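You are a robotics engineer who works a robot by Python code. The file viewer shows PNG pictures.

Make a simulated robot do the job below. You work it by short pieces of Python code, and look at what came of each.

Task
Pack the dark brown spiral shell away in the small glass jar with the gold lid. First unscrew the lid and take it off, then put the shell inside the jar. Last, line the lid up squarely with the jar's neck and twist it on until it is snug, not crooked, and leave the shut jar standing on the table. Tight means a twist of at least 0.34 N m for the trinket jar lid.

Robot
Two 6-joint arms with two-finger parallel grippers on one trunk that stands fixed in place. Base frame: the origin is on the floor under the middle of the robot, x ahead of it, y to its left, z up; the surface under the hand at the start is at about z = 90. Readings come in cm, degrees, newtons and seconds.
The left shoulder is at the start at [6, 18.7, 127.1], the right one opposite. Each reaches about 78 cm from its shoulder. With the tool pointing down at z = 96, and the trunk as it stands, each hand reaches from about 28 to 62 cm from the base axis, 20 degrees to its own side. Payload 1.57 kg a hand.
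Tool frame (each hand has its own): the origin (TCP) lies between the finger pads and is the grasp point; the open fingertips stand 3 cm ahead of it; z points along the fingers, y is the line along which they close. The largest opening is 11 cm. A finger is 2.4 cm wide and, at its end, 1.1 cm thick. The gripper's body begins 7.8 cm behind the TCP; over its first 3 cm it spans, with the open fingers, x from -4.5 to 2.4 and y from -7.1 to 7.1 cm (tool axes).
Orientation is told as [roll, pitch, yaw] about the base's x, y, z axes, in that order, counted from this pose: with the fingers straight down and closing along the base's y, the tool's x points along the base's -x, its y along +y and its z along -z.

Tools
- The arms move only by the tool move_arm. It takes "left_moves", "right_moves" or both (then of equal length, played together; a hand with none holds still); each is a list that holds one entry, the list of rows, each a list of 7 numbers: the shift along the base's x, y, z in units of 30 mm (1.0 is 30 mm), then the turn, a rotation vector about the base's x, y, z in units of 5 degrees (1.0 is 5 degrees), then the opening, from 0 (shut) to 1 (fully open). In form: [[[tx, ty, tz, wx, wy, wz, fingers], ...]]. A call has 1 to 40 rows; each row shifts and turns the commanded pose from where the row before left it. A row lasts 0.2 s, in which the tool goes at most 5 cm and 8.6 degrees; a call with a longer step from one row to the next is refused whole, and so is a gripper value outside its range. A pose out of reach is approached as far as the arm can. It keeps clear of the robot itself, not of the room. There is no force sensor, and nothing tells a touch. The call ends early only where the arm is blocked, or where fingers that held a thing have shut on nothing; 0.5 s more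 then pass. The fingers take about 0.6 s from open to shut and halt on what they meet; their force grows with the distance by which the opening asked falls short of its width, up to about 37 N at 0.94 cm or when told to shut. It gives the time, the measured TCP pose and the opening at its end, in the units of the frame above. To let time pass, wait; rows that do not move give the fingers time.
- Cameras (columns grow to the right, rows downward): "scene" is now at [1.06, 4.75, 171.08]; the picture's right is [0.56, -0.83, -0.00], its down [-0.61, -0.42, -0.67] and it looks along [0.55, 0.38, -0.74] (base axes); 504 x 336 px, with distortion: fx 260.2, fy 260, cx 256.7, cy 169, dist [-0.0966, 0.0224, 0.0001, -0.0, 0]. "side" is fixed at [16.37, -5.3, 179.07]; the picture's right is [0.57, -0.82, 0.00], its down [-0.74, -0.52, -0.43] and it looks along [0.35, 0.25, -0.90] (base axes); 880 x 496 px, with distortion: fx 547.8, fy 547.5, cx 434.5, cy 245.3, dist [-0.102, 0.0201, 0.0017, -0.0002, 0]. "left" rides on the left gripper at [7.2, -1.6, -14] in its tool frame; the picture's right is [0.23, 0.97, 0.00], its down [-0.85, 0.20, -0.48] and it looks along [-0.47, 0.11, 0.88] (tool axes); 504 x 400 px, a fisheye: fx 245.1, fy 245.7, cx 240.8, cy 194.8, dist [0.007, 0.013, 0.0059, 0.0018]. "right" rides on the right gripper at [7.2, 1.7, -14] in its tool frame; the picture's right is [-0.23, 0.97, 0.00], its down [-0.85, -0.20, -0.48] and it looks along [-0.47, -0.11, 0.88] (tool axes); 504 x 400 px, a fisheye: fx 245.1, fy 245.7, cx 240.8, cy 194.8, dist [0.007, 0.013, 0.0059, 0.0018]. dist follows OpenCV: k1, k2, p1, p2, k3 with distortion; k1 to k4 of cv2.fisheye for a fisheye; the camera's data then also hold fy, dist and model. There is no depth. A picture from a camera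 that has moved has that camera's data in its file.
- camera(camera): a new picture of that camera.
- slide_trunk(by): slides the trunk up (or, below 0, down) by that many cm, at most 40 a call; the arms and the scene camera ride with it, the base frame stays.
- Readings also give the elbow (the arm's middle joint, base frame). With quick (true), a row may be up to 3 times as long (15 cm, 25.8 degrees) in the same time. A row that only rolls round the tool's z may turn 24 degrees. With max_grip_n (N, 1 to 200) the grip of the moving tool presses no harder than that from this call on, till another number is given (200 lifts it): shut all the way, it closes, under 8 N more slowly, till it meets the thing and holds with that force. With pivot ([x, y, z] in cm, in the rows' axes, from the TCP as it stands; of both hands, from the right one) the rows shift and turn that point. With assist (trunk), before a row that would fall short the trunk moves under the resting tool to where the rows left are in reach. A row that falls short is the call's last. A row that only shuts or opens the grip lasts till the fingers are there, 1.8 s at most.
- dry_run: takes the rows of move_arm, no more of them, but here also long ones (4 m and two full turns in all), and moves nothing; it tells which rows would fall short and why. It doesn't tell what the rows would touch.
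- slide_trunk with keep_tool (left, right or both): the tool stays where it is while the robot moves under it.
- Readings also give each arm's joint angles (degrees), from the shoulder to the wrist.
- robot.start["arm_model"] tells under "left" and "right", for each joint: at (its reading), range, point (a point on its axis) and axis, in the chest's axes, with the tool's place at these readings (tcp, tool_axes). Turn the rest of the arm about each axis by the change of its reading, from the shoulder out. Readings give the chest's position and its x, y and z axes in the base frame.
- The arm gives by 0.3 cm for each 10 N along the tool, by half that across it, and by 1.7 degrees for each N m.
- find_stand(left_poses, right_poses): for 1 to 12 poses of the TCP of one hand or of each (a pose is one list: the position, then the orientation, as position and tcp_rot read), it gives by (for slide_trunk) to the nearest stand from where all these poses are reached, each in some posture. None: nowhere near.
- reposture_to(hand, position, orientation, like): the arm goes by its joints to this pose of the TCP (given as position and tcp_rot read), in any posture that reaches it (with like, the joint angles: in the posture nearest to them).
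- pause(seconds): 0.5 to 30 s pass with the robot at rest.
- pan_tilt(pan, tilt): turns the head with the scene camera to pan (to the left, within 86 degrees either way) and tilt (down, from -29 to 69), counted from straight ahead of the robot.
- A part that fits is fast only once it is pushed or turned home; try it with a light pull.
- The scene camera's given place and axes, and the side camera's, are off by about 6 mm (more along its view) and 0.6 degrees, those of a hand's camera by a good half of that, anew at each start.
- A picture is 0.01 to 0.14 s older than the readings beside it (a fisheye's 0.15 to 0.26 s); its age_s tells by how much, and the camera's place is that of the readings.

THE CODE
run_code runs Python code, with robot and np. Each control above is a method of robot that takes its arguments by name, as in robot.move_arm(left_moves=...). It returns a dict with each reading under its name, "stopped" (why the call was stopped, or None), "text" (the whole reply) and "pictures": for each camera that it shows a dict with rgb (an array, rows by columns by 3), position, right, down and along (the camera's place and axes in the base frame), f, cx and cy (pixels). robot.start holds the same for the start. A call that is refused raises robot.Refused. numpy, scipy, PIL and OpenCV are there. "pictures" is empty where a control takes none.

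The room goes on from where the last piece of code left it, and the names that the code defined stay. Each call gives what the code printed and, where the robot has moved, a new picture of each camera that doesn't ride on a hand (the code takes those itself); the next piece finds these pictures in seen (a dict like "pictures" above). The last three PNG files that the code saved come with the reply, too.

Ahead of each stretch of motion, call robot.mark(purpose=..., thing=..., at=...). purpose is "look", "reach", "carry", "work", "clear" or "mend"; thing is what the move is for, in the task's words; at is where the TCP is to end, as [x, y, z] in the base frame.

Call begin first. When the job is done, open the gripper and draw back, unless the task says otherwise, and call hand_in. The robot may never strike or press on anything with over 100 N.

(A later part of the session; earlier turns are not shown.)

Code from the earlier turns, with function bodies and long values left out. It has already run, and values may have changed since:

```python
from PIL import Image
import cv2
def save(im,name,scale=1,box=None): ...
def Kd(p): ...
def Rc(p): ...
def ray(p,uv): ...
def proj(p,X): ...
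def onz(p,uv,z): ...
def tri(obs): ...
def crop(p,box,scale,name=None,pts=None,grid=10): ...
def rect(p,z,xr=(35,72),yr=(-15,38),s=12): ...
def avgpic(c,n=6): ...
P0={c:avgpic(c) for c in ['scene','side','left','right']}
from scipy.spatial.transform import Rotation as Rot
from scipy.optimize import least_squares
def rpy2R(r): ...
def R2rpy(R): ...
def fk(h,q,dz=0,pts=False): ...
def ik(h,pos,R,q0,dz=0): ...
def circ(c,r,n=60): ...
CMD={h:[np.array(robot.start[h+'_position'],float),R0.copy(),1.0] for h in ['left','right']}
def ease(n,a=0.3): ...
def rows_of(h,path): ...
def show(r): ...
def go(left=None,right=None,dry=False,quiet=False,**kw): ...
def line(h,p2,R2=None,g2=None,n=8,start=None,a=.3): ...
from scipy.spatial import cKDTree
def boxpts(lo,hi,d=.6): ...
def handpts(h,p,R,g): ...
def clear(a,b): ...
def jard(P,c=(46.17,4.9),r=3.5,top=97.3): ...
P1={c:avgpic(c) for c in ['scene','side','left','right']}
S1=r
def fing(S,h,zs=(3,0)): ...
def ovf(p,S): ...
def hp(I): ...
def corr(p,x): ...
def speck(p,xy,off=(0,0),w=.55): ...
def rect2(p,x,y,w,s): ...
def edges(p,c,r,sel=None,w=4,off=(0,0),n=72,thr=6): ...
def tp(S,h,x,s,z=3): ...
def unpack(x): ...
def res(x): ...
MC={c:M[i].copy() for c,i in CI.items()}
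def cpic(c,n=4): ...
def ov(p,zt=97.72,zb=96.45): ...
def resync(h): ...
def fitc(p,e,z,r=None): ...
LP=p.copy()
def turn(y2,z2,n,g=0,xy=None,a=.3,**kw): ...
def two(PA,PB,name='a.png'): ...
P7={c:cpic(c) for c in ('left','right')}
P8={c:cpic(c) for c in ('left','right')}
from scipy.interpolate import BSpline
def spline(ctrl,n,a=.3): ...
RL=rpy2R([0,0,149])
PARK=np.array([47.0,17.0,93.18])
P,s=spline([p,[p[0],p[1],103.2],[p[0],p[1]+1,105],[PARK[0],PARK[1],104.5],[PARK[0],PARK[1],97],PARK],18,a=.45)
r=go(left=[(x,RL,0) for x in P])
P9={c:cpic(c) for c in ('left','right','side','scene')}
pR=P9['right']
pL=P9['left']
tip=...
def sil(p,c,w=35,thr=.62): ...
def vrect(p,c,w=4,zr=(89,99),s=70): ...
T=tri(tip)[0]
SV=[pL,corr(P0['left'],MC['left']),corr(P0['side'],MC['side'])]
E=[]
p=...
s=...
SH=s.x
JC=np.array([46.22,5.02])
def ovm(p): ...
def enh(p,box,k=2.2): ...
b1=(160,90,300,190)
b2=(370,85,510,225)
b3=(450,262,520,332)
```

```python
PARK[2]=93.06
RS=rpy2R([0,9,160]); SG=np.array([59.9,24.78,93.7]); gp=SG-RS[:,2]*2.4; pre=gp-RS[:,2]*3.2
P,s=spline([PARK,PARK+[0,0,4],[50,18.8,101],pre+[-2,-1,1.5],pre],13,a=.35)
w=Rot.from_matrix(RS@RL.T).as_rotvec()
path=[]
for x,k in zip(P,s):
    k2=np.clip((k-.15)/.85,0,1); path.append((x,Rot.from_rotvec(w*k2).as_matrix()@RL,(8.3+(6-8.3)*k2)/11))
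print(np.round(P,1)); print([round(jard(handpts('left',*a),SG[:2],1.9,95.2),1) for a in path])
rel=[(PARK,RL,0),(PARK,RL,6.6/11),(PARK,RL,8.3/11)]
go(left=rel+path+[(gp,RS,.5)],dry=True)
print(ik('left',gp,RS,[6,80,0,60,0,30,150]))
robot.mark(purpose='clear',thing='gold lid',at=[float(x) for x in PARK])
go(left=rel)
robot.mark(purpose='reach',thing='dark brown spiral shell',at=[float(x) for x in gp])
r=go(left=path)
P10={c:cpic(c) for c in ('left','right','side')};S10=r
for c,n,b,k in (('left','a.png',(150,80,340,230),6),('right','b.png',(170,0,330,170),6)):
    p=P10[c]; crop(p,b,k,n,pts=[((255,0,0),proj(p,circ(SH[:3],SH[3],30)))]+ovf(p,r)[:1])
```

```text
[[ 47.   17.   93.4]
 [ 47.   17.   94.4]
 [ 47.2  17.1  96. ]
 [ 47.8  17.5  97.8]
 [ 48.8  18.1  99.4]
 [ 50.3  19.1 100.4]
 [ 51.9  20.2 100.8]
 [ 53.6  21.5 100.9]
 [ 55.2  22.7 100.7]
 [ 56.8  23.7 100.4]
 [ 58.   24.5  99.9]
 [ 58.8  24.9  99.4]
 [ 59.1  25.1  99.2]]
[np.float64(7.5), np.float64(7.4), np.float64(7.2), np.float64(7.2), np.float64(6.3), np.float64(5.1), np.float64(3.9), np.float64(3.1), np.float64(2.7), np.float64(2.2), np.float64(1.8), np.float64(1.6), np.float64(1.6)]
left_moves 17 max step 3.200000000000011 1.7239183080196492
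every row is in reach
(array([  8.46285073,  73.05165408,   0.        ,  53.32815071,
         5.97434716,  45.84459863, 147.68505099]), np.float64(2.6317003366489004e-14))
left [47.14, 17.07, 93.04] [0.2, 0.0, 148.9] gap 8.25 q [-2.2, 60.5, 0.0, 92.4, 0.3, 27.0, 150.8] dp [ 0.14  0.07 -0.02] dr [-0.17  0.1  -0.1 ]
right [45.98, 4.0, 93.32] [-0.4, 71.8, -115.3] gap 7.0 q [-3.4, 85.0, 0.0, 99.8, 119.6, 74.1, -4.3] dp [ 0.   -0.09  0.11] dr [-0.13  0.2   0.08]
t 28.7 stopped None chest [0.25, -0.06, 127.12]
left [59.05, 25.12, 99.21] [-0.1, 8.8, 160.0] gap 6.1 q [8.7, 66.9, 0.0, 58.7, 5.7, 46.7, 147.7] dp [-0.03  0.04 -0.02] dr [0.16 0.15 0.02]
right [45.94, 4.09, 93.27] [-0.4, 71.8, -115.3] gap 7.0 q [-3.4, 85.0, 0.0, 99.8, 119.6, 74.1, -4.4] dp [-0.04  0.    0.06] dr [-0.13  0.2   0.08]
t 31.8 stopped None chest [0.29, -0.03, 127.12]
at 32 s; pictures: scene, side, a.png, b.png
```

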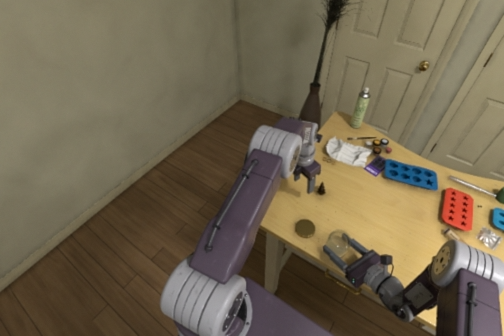

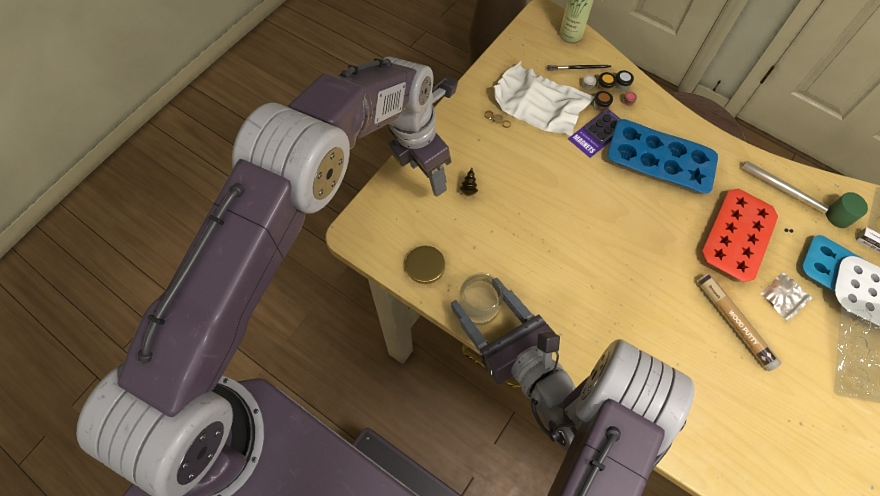

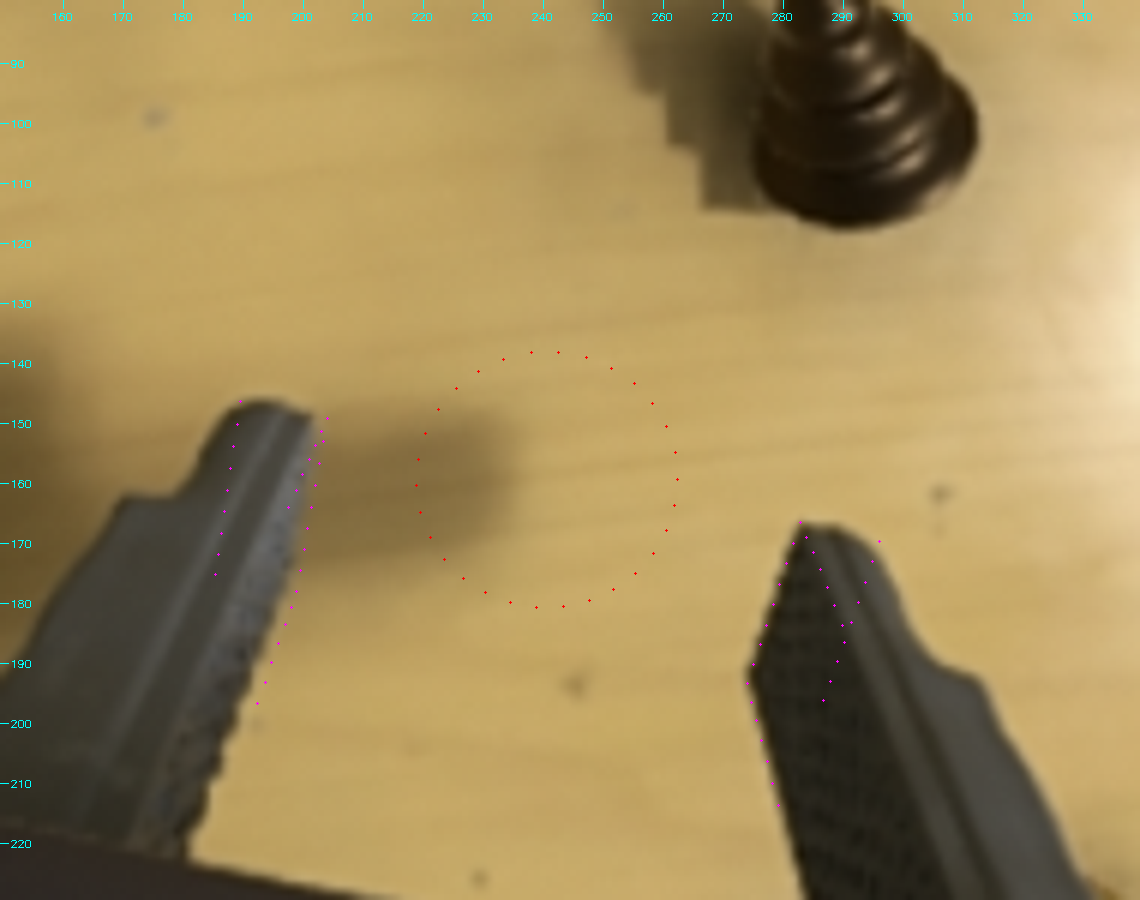

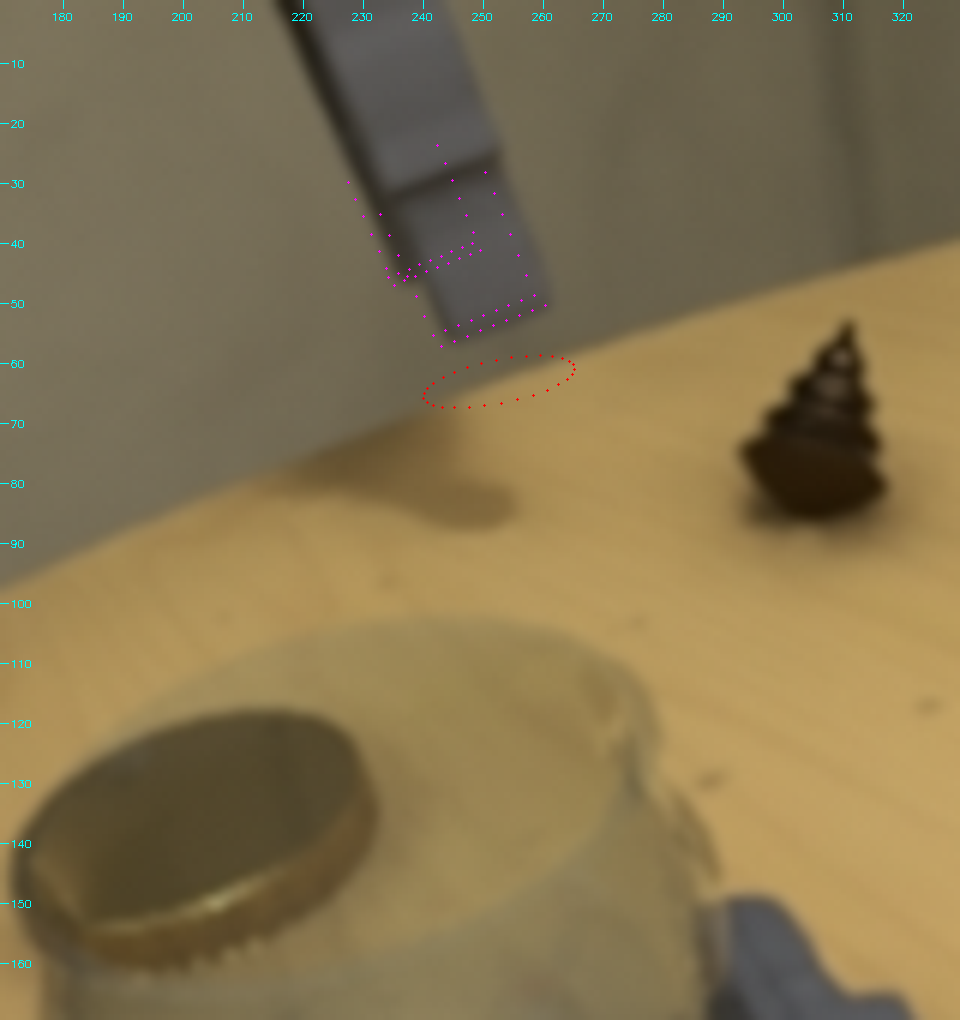

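```python
import time
P11={c:cpic(c) for c in ('left','right','side','scene')}
time.sleep(2)
P12={c:cpic(c) for c in ('left','right','side','scene')}
print(robot.camera(camera='left')['text'])
Image.fromarray(np.vstack([np.hstack([crop(P['left'],(250,40,340,130),4),crop(P['right'],(275,40,335,100),6),crop(P['side'],(450,162,490,202),9),crop(P['scene'],(306,173,336,203),12)]) for P in (P10,P11,P12)])).save('a.png')
save(P12['left']['rgb'],'b.png',2)
```

```text
taken
Traceback (most recent call last):
  File "code19", line 7, in <module>
    Image.fromarray(np.vstack([np.hstack([crop(P['left'],(250,40,340,130),4),crop(P['right'],(275,40,335,100),6),crop(P['side'],(450,162,490,202),9),crop(P['scene'],(306,173,336,203),12)]) for P in (P10,P11,P12)])).save('a.png')
                                                                                                                                                          ~^^^^^^^^^
KeyError: 'scene'
at 32 s; pictures: none, as the robot has not moved
```

```python
Image.fromarray(np.vstack([np.hstack([crop(P['left'],(250,40,340,130),6),crop(P['right'],(275,40,335,100),9),crop(P['side'],(448,160,493,205),12)]) for P in (P10,P12)])).save('a.png')
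save(P12['left']['rgb'],'b.png',2)
```

```text
at 32 s; pictures: a.png, b.png
```

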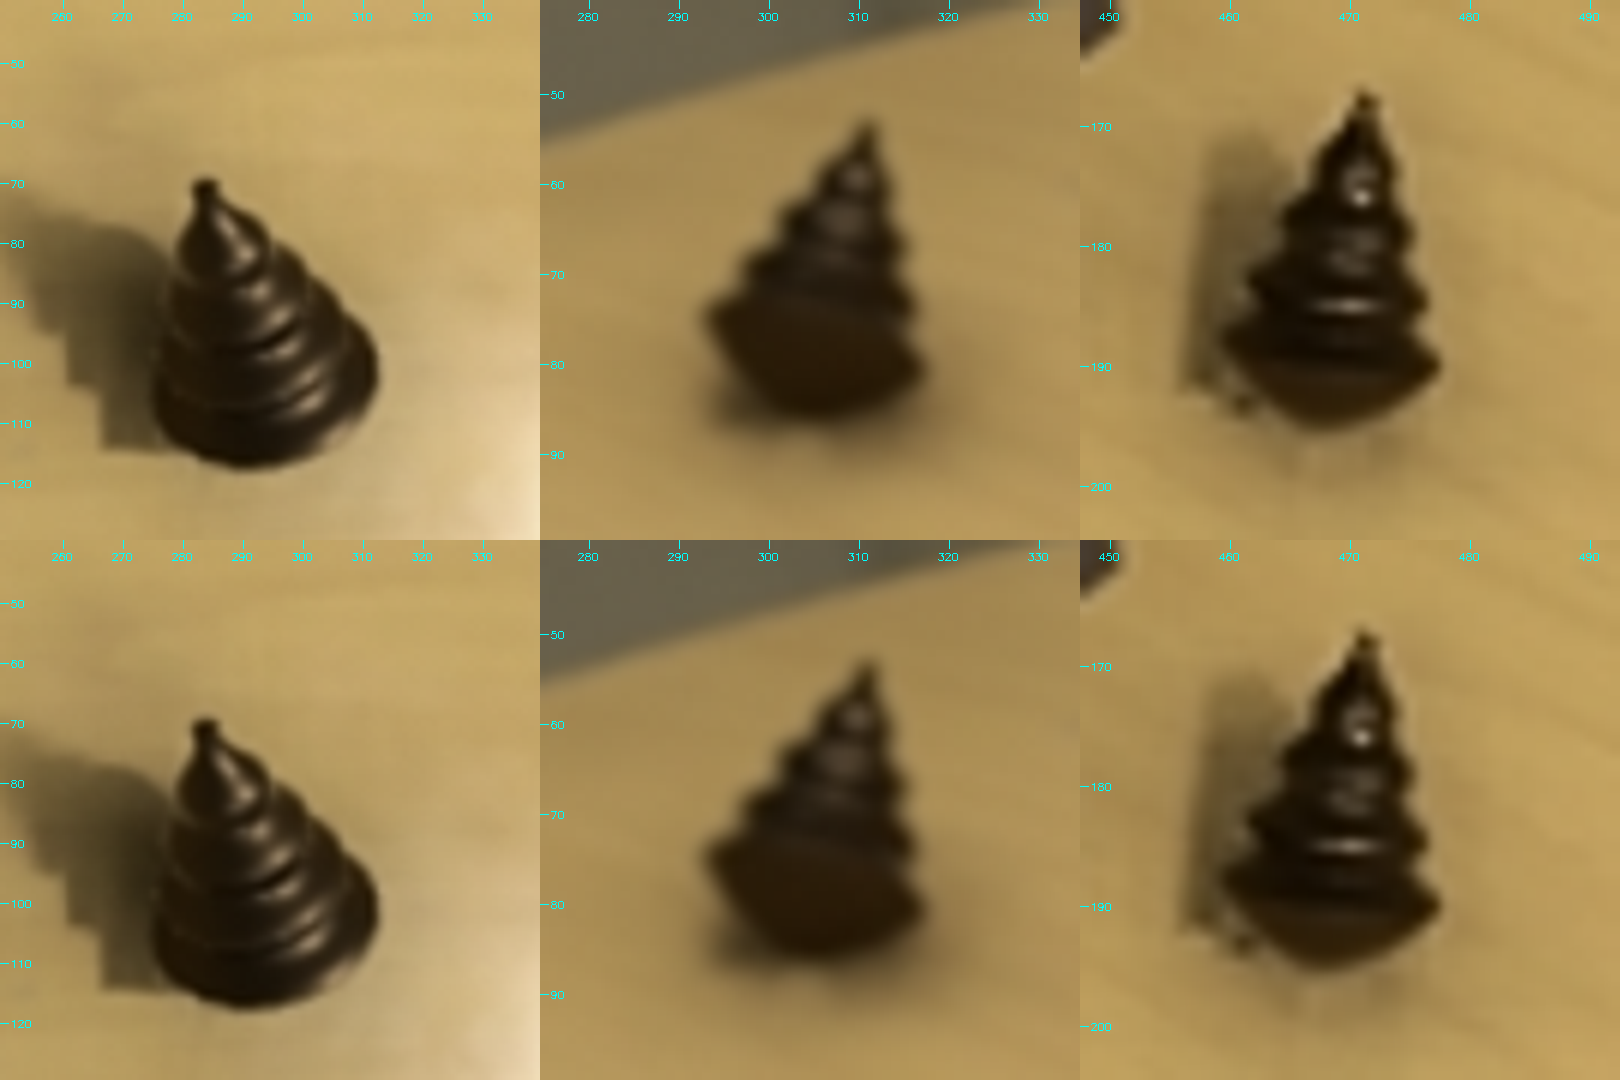

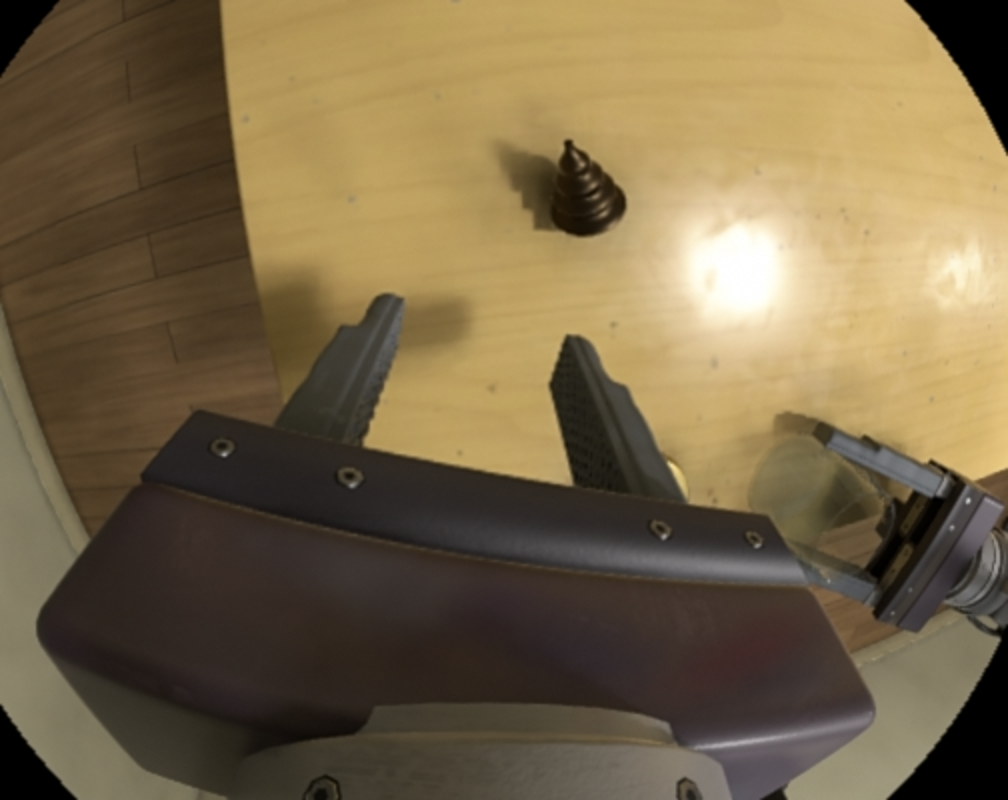

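```python
pL,pR,pS=P12['left'],P12['right'],P12['side']
T,e=tri([(pL,(283.7,70.3)),(pR,(311.2,52.7)),(pS,(471.4,167.2))]);print(T,e)
C,e=tri([(pL,(293.7,103)),(pR,(305,77.7)),(pS,(468.4,188.8))]);print(C,e)
ax=(T-C)/np.linalg.norm(T-C);print(np.linalg.norm(T-C),ax,'lean',np.degrees(np.arccos(ax[2])),'heading',np.degrees(np.arctan2(ax[1],ax[0])))
def arect(p,C,ax,s=100):
    d=C-p['position']; t=np.cross(d,ax); t/=np.linalg.norm(t)
    a=np.arange(-2.5,2.5,1/s); z=np.arange(5,-2,-1/s); Z,A=np.meshgrid(z,a,indexing='ij')
    uv=proj(p,C+A.reshape(-1,1)*t+Z.reshape(-1,1)*ax).reshape(*Z.shape,2).astype(np.float32)
    I=cv2.remap(p['rgb'].astype(np.uint8),uv[...,0],uv[...,1],cv2.INTER_CUBIC)
    for k in np.arange(-1.5,5,.5):
        y=int((5-k)*s); cv2.putText(I,str(k),(0,y+4),0,.4,(0,255,255),1)
        for j in np.arange(-2,2.1,.5): cv2.circle(I,(int((j+2.5)*s),y),1,(0,255,255),-1)
    print('view angle',np.degrees(np.arccos(-d@ax/np.linalg.norm(d))))
    return I
Image.fromarray(np.hstack([arect(p,C,ax) for p in (pL,pR,pS)])).save('a.png')
# finger profile: right finger seen edge-on by the left camera earlier
p=corr(P1['left'],MC['left']); Rr=rpy2R(S1['right_tcp_rot']); pr_=np.array(S1['right_position'])
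s=80; yy=np.arange(4,9,1/s); zz=np.arange(-9,4,1/s); Y,Z=np.meshgrid(yy,zz,indexing='ij')
uv=proj(p,np.c_[np.full(Y.size,1.2),Y.ravel(),Z.ravel()]@Rr.T+pr_).reshape(*Y.shape,2).astype(np.float32)
I=cv2.remap(p['rgb'].astype(np.uint8),uv[...,0],uv[...,1],cv2.INTER_CUBIC)
for z in range(-8,4):
    cv2.putText(I,str(z),(int((z+9)*s),12),0,.4,(0,0,255),1)
    for y in np.arange(5.5,8,.5): cv2.circle(I,(int((z+9)*s),int((y-4)*s)),1,(0,255,255),-1)
Image.fromarray(I).save('b.png')
```

```text
[67.13817454 20.28682652 93.94701613] [array([ 0.8, -0.6]), array([-1. ,  0.5]), array([ 0.4, -0.4])]
[64.358756   18.9988995  91.11443246] [array([ 0.9, -1. ]), array([-1. ,  0.4]), array([ 0.1, -0.2])]
4.17222406429144 [0.66617192 0.30869076 0.67891456] lean 47.241118853767944 heading 24.86206401283719
view angle 42.93415471228182
view angle 111.32289179214601
view angle 78.67356158456113
at 32 s; pictures: a.png, b.png
```

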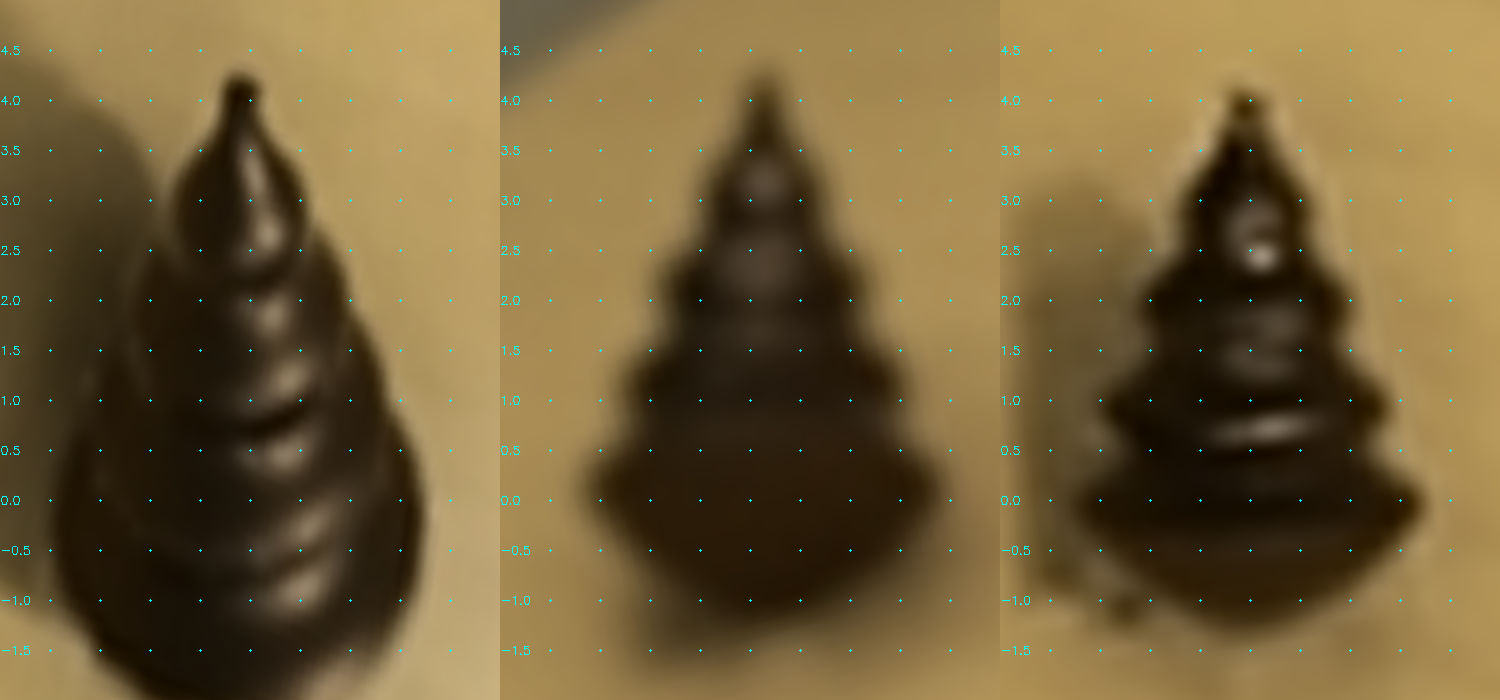

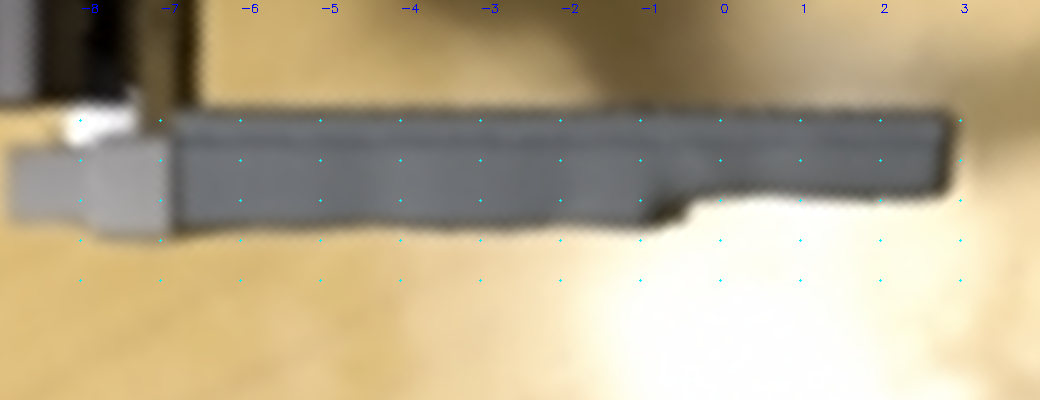

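```python
PROF=np.array([(-1.3,0),(-1.2,.45),(-.9,1.0),(-.5,1.4),(0,1.83),(.95,1.43),(2.0,1.04),(2.9,.67),(4.15,.15)])
def shellpts(C,ax):
    a=np.cross(ax,[0.01,0.02,1]);a/=np.linalg.norm(a);b=np.cross(ax,a);t=np.linspace(0,2*np.pi,24,endpoint=False)
    return np.vstack([C+s*ax+r*(np.outer(np.cos(t),a)+np.outer(np.sin(t),b)) for s,r in PROF])
def fpts(w):
    P=np.vstack([boxpts((-1.2,w,-.3),(1.2,w+1.1,3),.15),boxpts((-1.3,w,-4),(1.3,w+1.5,-.3),.2)]); return np.vstack([P,P*[1,-1,1]])
def jclear(P,rb=3.15):
    r=np.linalg.norm(P[:,:2],axis=1); z=P[:,2]; rin=np.interp(z,[95.4,96.1],[rb,2.9])
    d=np.where(z<97.45,rin-r,np.hypot(np.maximum(0,np.maximum(2.9-r,r-3.2)),z-97.45)); return min(d.min(),z.min()-90.4)
for sk,w in ((1.65,1.15),(2.45,.85)):
    A=np.radians(67); axt=np.array([-np.sin(A),0,-np.cos(A)]); Kt=np.array([1.2,0,3])
    Pt=np.vstack([shellpts(Kt-sk*axt,axt),fpts(w)])-Kt
    for tau in (20,30,40,50):
        W=Pt@rpy2R([0,-tau,0]).T; out=[]
        for depth in (-1,0,1,1.5,2,2.5):
            xs=np.arange(-1.2,1.5,.05); c=[jclear(W+[x,0,97.45-depth]) for x in xs]; k=np.argmax(c)
            out.append('d%.1f x%.2f cl%.2f drop%.1f'%(depth,xs[k],c[k],W[:,2].min()+97.45-depth-90.4))
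        print(sk,tau,' | '.join(out))
```

```text
1.65 20 d-1.0 x1.00 cl1.05 drop5.6 | d0.0 x0.15 cl0.50 drop4.6 | d1.0 x-0.40 cl-0.02 drop3.6 | d1.5 x-0.45 cl-0.00 drop3.1 | d2.0 x-0.55 cl0.05 drop2.6 | d2.5 x-0.50 cl0.10 drop2.1
1.65 30 d-1.0 x1.00 cl1.07 drop5.4 | d0.0 x0.20 cl0.62 drop4.4 | d1.0 x-0.25 cl0.15 drop3.4 | d1.5 x-0.45 cl0.12 drop2.9 | d2.0 x-0.45 cl0.12 drop2.4 | d2.5 x-0.35 cl0.03 drop1.9
1.65 40 d-1.0 x0.75 cl1.07 drop5.3 | d0.0 x0.15 cl0.64 drop4.3 | d1.0 x-0.20 cl0.39 drop3.3 | d1.5 x-0.30 cl0.15 drop2.8 | d2.0 x-0.10 cl0.06 drop2.3 | d2.5 x0.40 cl-0.30 drop1.8
1.65 50 d-1.0 x0.50 cl1.07 drop5.2 | d0.0 x0.00 cl0.65 drop4.2 | d1.0 x0.20 cl0.39 drop3.2 | d1.5 x0.30 cl0.15 drop2.7 | d2.0 x0.40 cl-0.07 drop2.2 | d2.5 x0.95 cl-0.49 drop1.7
2.45 20 d-1.0 x1.45 cl1.01 drop5.0 | d0.0 x0.70 cl0.47 drop4.0 | d1.0 x0.05 cl-0.12 drop3.0 | d1.5 x-0.05 cl-0.04 drop2.5 | d2.0 x-0.05 cl-0.04 drop2.0 | d2.5 x0.00 cl0.01 drop1.5
2.45 30 d-1.0 x1.30 cl1.04 drop4.8 | d0.0 x0.70 cl0.64 drop3.8 | d1.0 x0.05 cl0.17 drop2.8 | d1.5 x-0.10 cl0.11 drop2.3 | d2.0 x-0.10 cl0.11 drop1.8 | d2.5 x-0.10 cl0.11 drop1.3
2.45 40 d-1.0 x1.10 cl1.07 drop4.6 | d0.0 x0.65 cl0.76 drop3.6 | d1.0 x0.10 cl0.46 drop2.6 | d1.5 x-0.10 cl0.29 drop2.1 | d2.0 x-0.05 cl0.25 drop1.6 | d2.5 x0.40 cl-0.07 drop1.1
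2.45 50 d-1.0 x0.75 cl1.07 drop4.4 | d0.0 x0.35 cl0.91 drop3.4 | d1.0 x0.25 cl0.61 drop2.4 | d1.5 x0.30 cl0.36 drop1.9 | d2.0 x0.35 cl0.04 drop1.4 | d2.5 x0.95 cl-0.26 drop0.9
at 32 s; pictures: none, as the robot has not moved
```

```python
RS=rpy2R([0,-20,25]); Kt=np.array([1.2,0,3])
K=C+1.7*ax+np.array([0,0,-.1]); gp=K-RS@Kt; pre=gp-RS[:,2]*3.2
print(K,gp,pre)
p,Ra,g=CMD['left']; path=[]
za,zb=Ra[:,2],RS[:,2]
def RZ(z,yaw):
    z=z/np.linalg.norm(z); v=np.cross([0,0,-1.],z); n=np.linalg.norm(v)
    return (Rot.from_rotvec(v/n*np.arcsin(n)).as_matrix() if n>1e-9 else np.eye(3))@rpy2R([0,0,yaw])
for s in ease(20,.22):
    path.append((p+(pre-p)*s+np.array([0,0,1.0])*np.sin(np.pi*s),RZ(za+(zb-za)*s,160-135*s),g+(5/11-g)*s))
SPt=shellpts(C,ax); print([round(cKDTree(handpts('left',*a)).query(SPt)[0].min(),1) for a in path])
go(left=path+[(gp,RS,5/11)],dry=True); print(ik('left',gp,RS,[6,80,0,60,0,30,20]))
```

```text
[65.49124828 19.52367379 92.16858721] [65.58330261 19.56659943 95.39808924] [64.59138094 19.10405876 98.40510563]
[np.float64(5.8), np.float64(5.8), np.float64(5.8), np.float64(5.8), np.float64(5.8), np.float64(5.7), np.float64(5.3), np.float64(4.7), np.float64(4.2), np.float64(3.9), np.float64(3.6), np.float64(3.5), np.float64(3.3), np.float64(3.1), np.float64(2.9), np.float64(2.9), np.float64(2.9), np.float64(3.0), np.float64(2.9), np.float64(2.9)]
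left_moves 21 max step 3.199999999999998 8.150691688574126
every row is in reach
(array([ -2.99983312,  81.5023745 ,   0.        ,  38.91564605,
       -13.71879251,  42.59230991,  36.75875557]), np.float64(2.2993159277174366e-12))
at 32 s; pictures: scene, side
```

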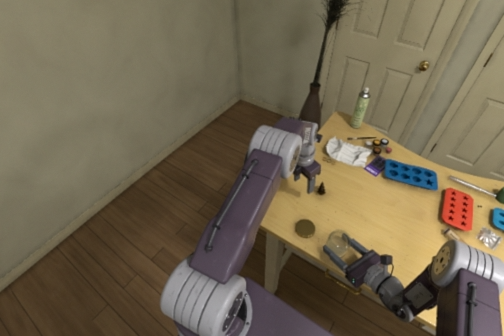

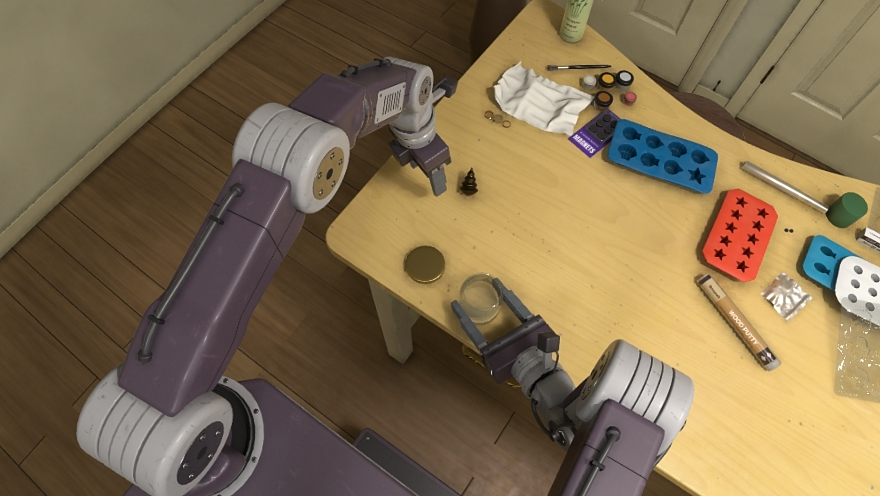

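```python
robot.mark(purpose='mend',thing='dark brown spiral shell (tipped over; reach it where it now lies)',at=[float(x) for x in gp])
r=go(left=path)
P13={c:cpic(c) for c in ('left','right','side')};S13=r
def ovs(p,r): return [((255,0,0),proj(p,shellpts(C,ax))),((0,255,0),proj(p,[K]))]+ovf(p,r)[:1]
for c,n,b,k in (('left','a.png',(170,100,320,230),7),('right','b.png',(250,10,350,110),9)):
    p=P13[c]; crop(p,b,k,n,pts=ovs(p,r))
```

```text
left [64.76, 19.1, 98.47] [0.1, -19.7, 25.0] gap 5.17 q [-3.5, 72.8, 0.0, 50.4, -14.6, 40.1, 38.3] dp [ 0.17 -0.    0.06] dr [-0.04  0.31  0.03]
right [45.94, 4.06, 93.27] [-0.4, 71.6, -115.3] gap 7.0 q [-3.4, 85.0, 0.0, 99.8, 119.6, 74.1, -4.4] dp [-0.04 -0.03  0.06] dr [-0.31  0.28  0.08]
t 36.2 stopped None chest [0.3, -0.07, 127.12]
at 36 s; pictures: scene, side, a.png, b.png
```

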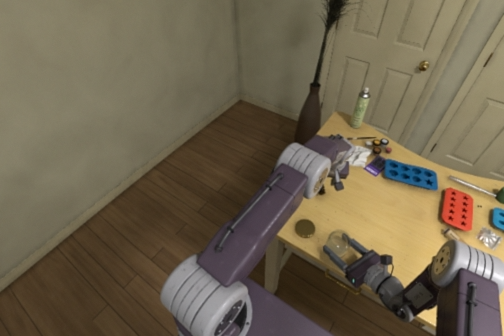

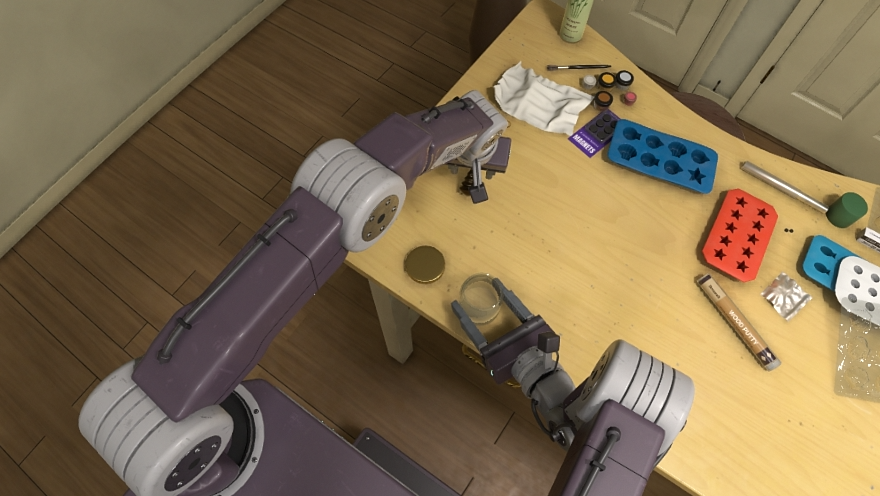

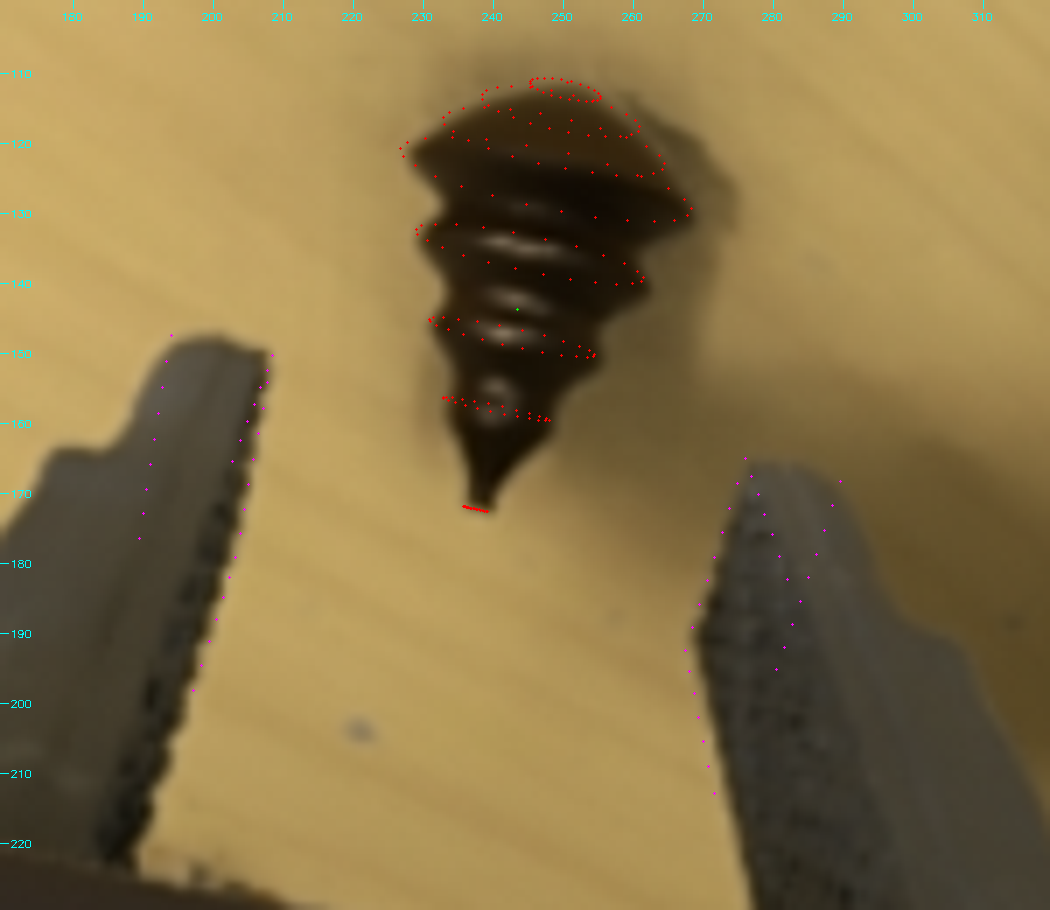

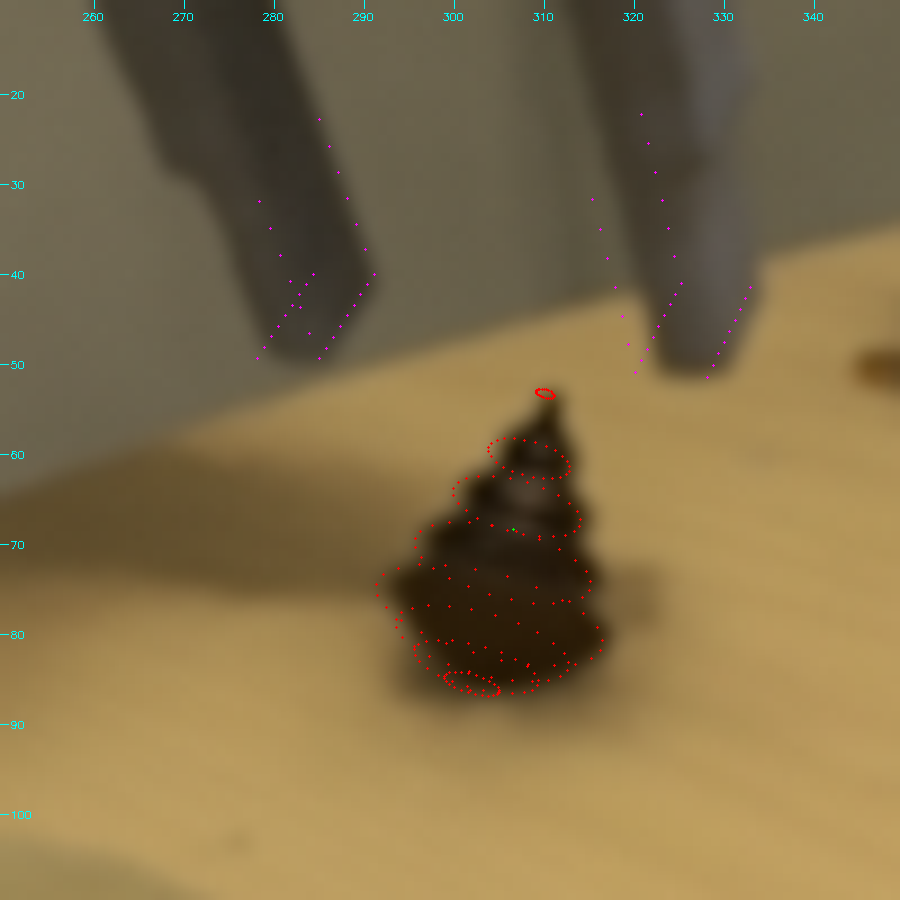

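```python
g2=gp+np.array([-.06,0.03,-.08])
robot.mark(purpose='reach',thing='dark brown spiral shell',at=[float(x) for x in g2])
r=go(left=line('left',g2,g2=3.3/11,n=7),max_grip_n=5)
P14={c:cpic(c) for c in ('left','right')};S14=r
def sv(P,r): return np.hstack([crop(P['left'],(190,105,290,205),6,pts=ovs(P['left'],r)),crop(P['right'],(268,25,343,100),8,pts=ovs(P['right'],r))])
Image.fromarray(sv(P14,r)).save('a.png')
print('corner rel shell',(np.array(r['left_position'])+rpy2R(r['left_tcp_rot'])@Kt-K))
if np.linalg.norm(np.array(r['left_position'])-gp)<.25:
    r=go(left=[(g2,RS,0)],max_grip_n=5)
    P15={c:cpic(c) for c in ('left','right')};S15=r
    Image.fromarray(sv(P15,r)).save('b.png')
```

```text
left [65.77, 19.59, 95.35] [-0.1, -19.7, 24.9] gap 3.36 q [-2.9, 80.7, 0.0, 40.2, -13.6, 42.2, 36.6] dp [ 0.25 -0.01  0.03] dr [-0.21  0.23 -0.13]
right [45.94, 4.05, 93.27] [-0.4, 71.6, -115.3] gap 7.0 q [-3.4, 85.0, 0.0, 99.9, 119.7, 74.1, -4.4] dp [-0.04 -0.04  0.06] dr [-0.31  0.28  0.08]
t 37.9 stopped None chest [0.3, -0.06, 127.12]
corner rel shell [ 0.17348931  0.01169244 -0.04750885]
left [65.79, 19.58, 95.3] [0.0, -19.8, 25.0] gap 2.32 q [-3.0, 80.8, 0.0, 40.1, -13.8, 42.1, 36.8] dp [ 0.27 -0.02 -0.02] dr [-0.08  0.18 -0.  ]
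right [45.94, 4.05, 93.27] [-0.4, 71.6, -115.3] gap 7.0 q [-3.4, 85.0, 0.0, 99.8, 119.7, 74.1, -4.4] dp [-0.04 -0.04  0.06] dr [-0.31  0.28  0.08]
t 39.1 stopped None chest [0.29, -0.07, 127.12]
at 39 s; pictures: scene, side, a.png, b.png
```

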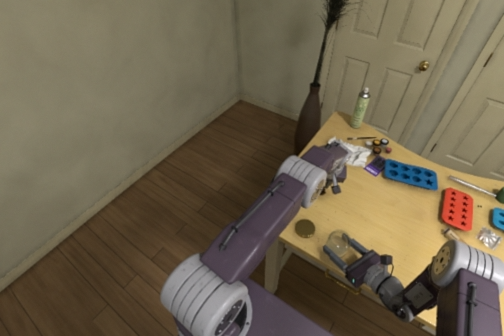

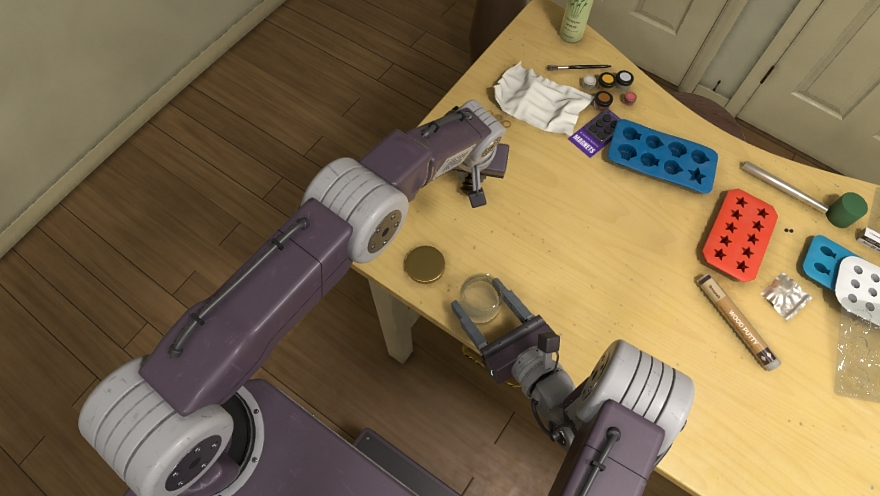

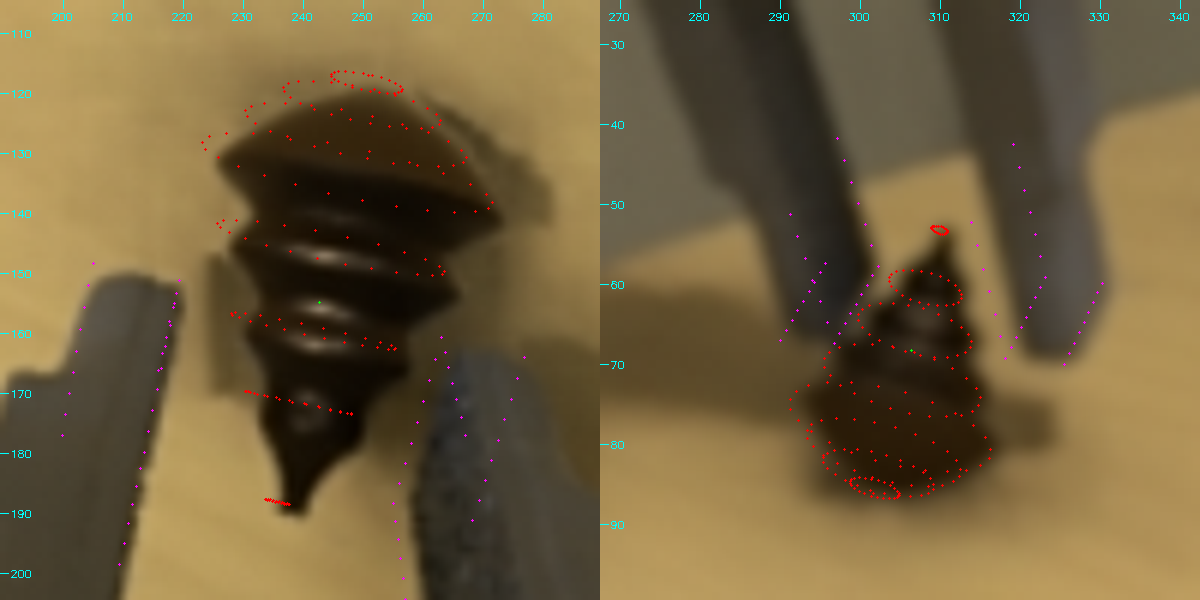

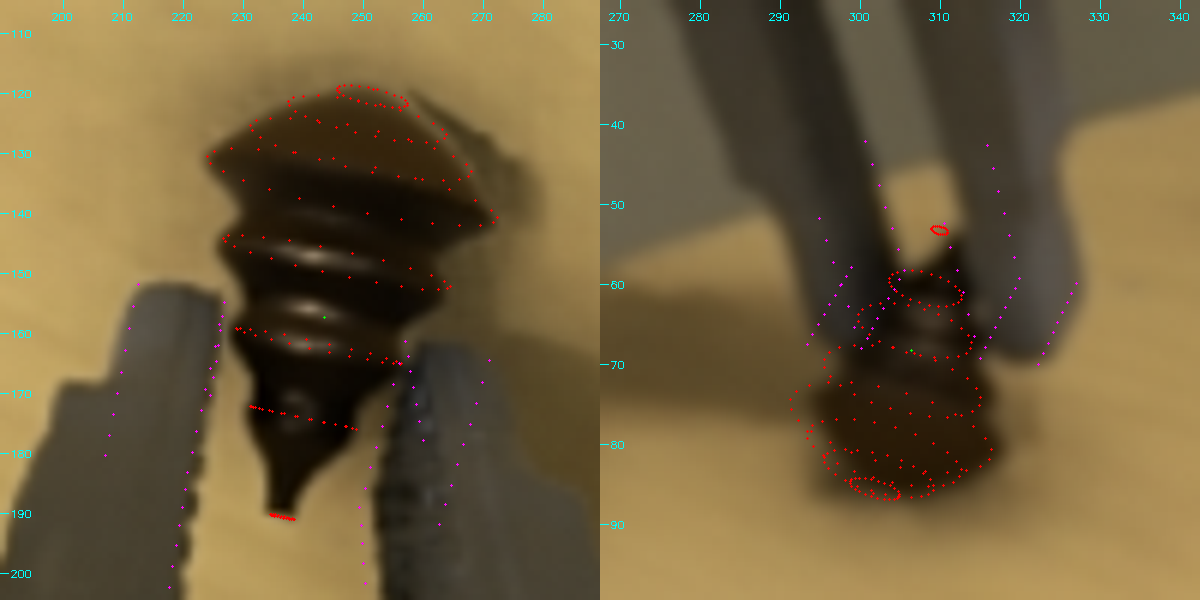

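```python
robot.mark(purpose='carry',thing='dark brown spiral shell, into the jar',at=[45.4,5.4,99.6])
r=go(left=line('left',g2+[-.2,0,1.2],n=4))
P16={c:cpic(c) for c in ('left','right')};S16=r
Image.fromarray(np.vstack([sv(P15,S15),sv(P16,r)])).save('a.png')
```

```text
left [65.54, 19.44, 96.47] [0.0, -19.9, 24.9] gap 2.32 q [-3.1, 78.0, 0.0, 43.6, -14.1, 41.4, 37.2] dp [ 0.22 -0.16 -0.05] dr [-0.04  0.09 -0.1 ]
right [45.94, 4.05, 93.27] [-0.3, 71.6, -115.2] gap 7.0 q [-3.4, 85.0, 0.0, 99.8, 119.7, 74.1, -4.4] dp [-0.04 -0.04  0.06] dr [-0.32  0.25  0.08]
t 40.3 stopped None chest [0.3, -0.06, 127.12]
at 40 s; pictures: scene, side, a.png
```

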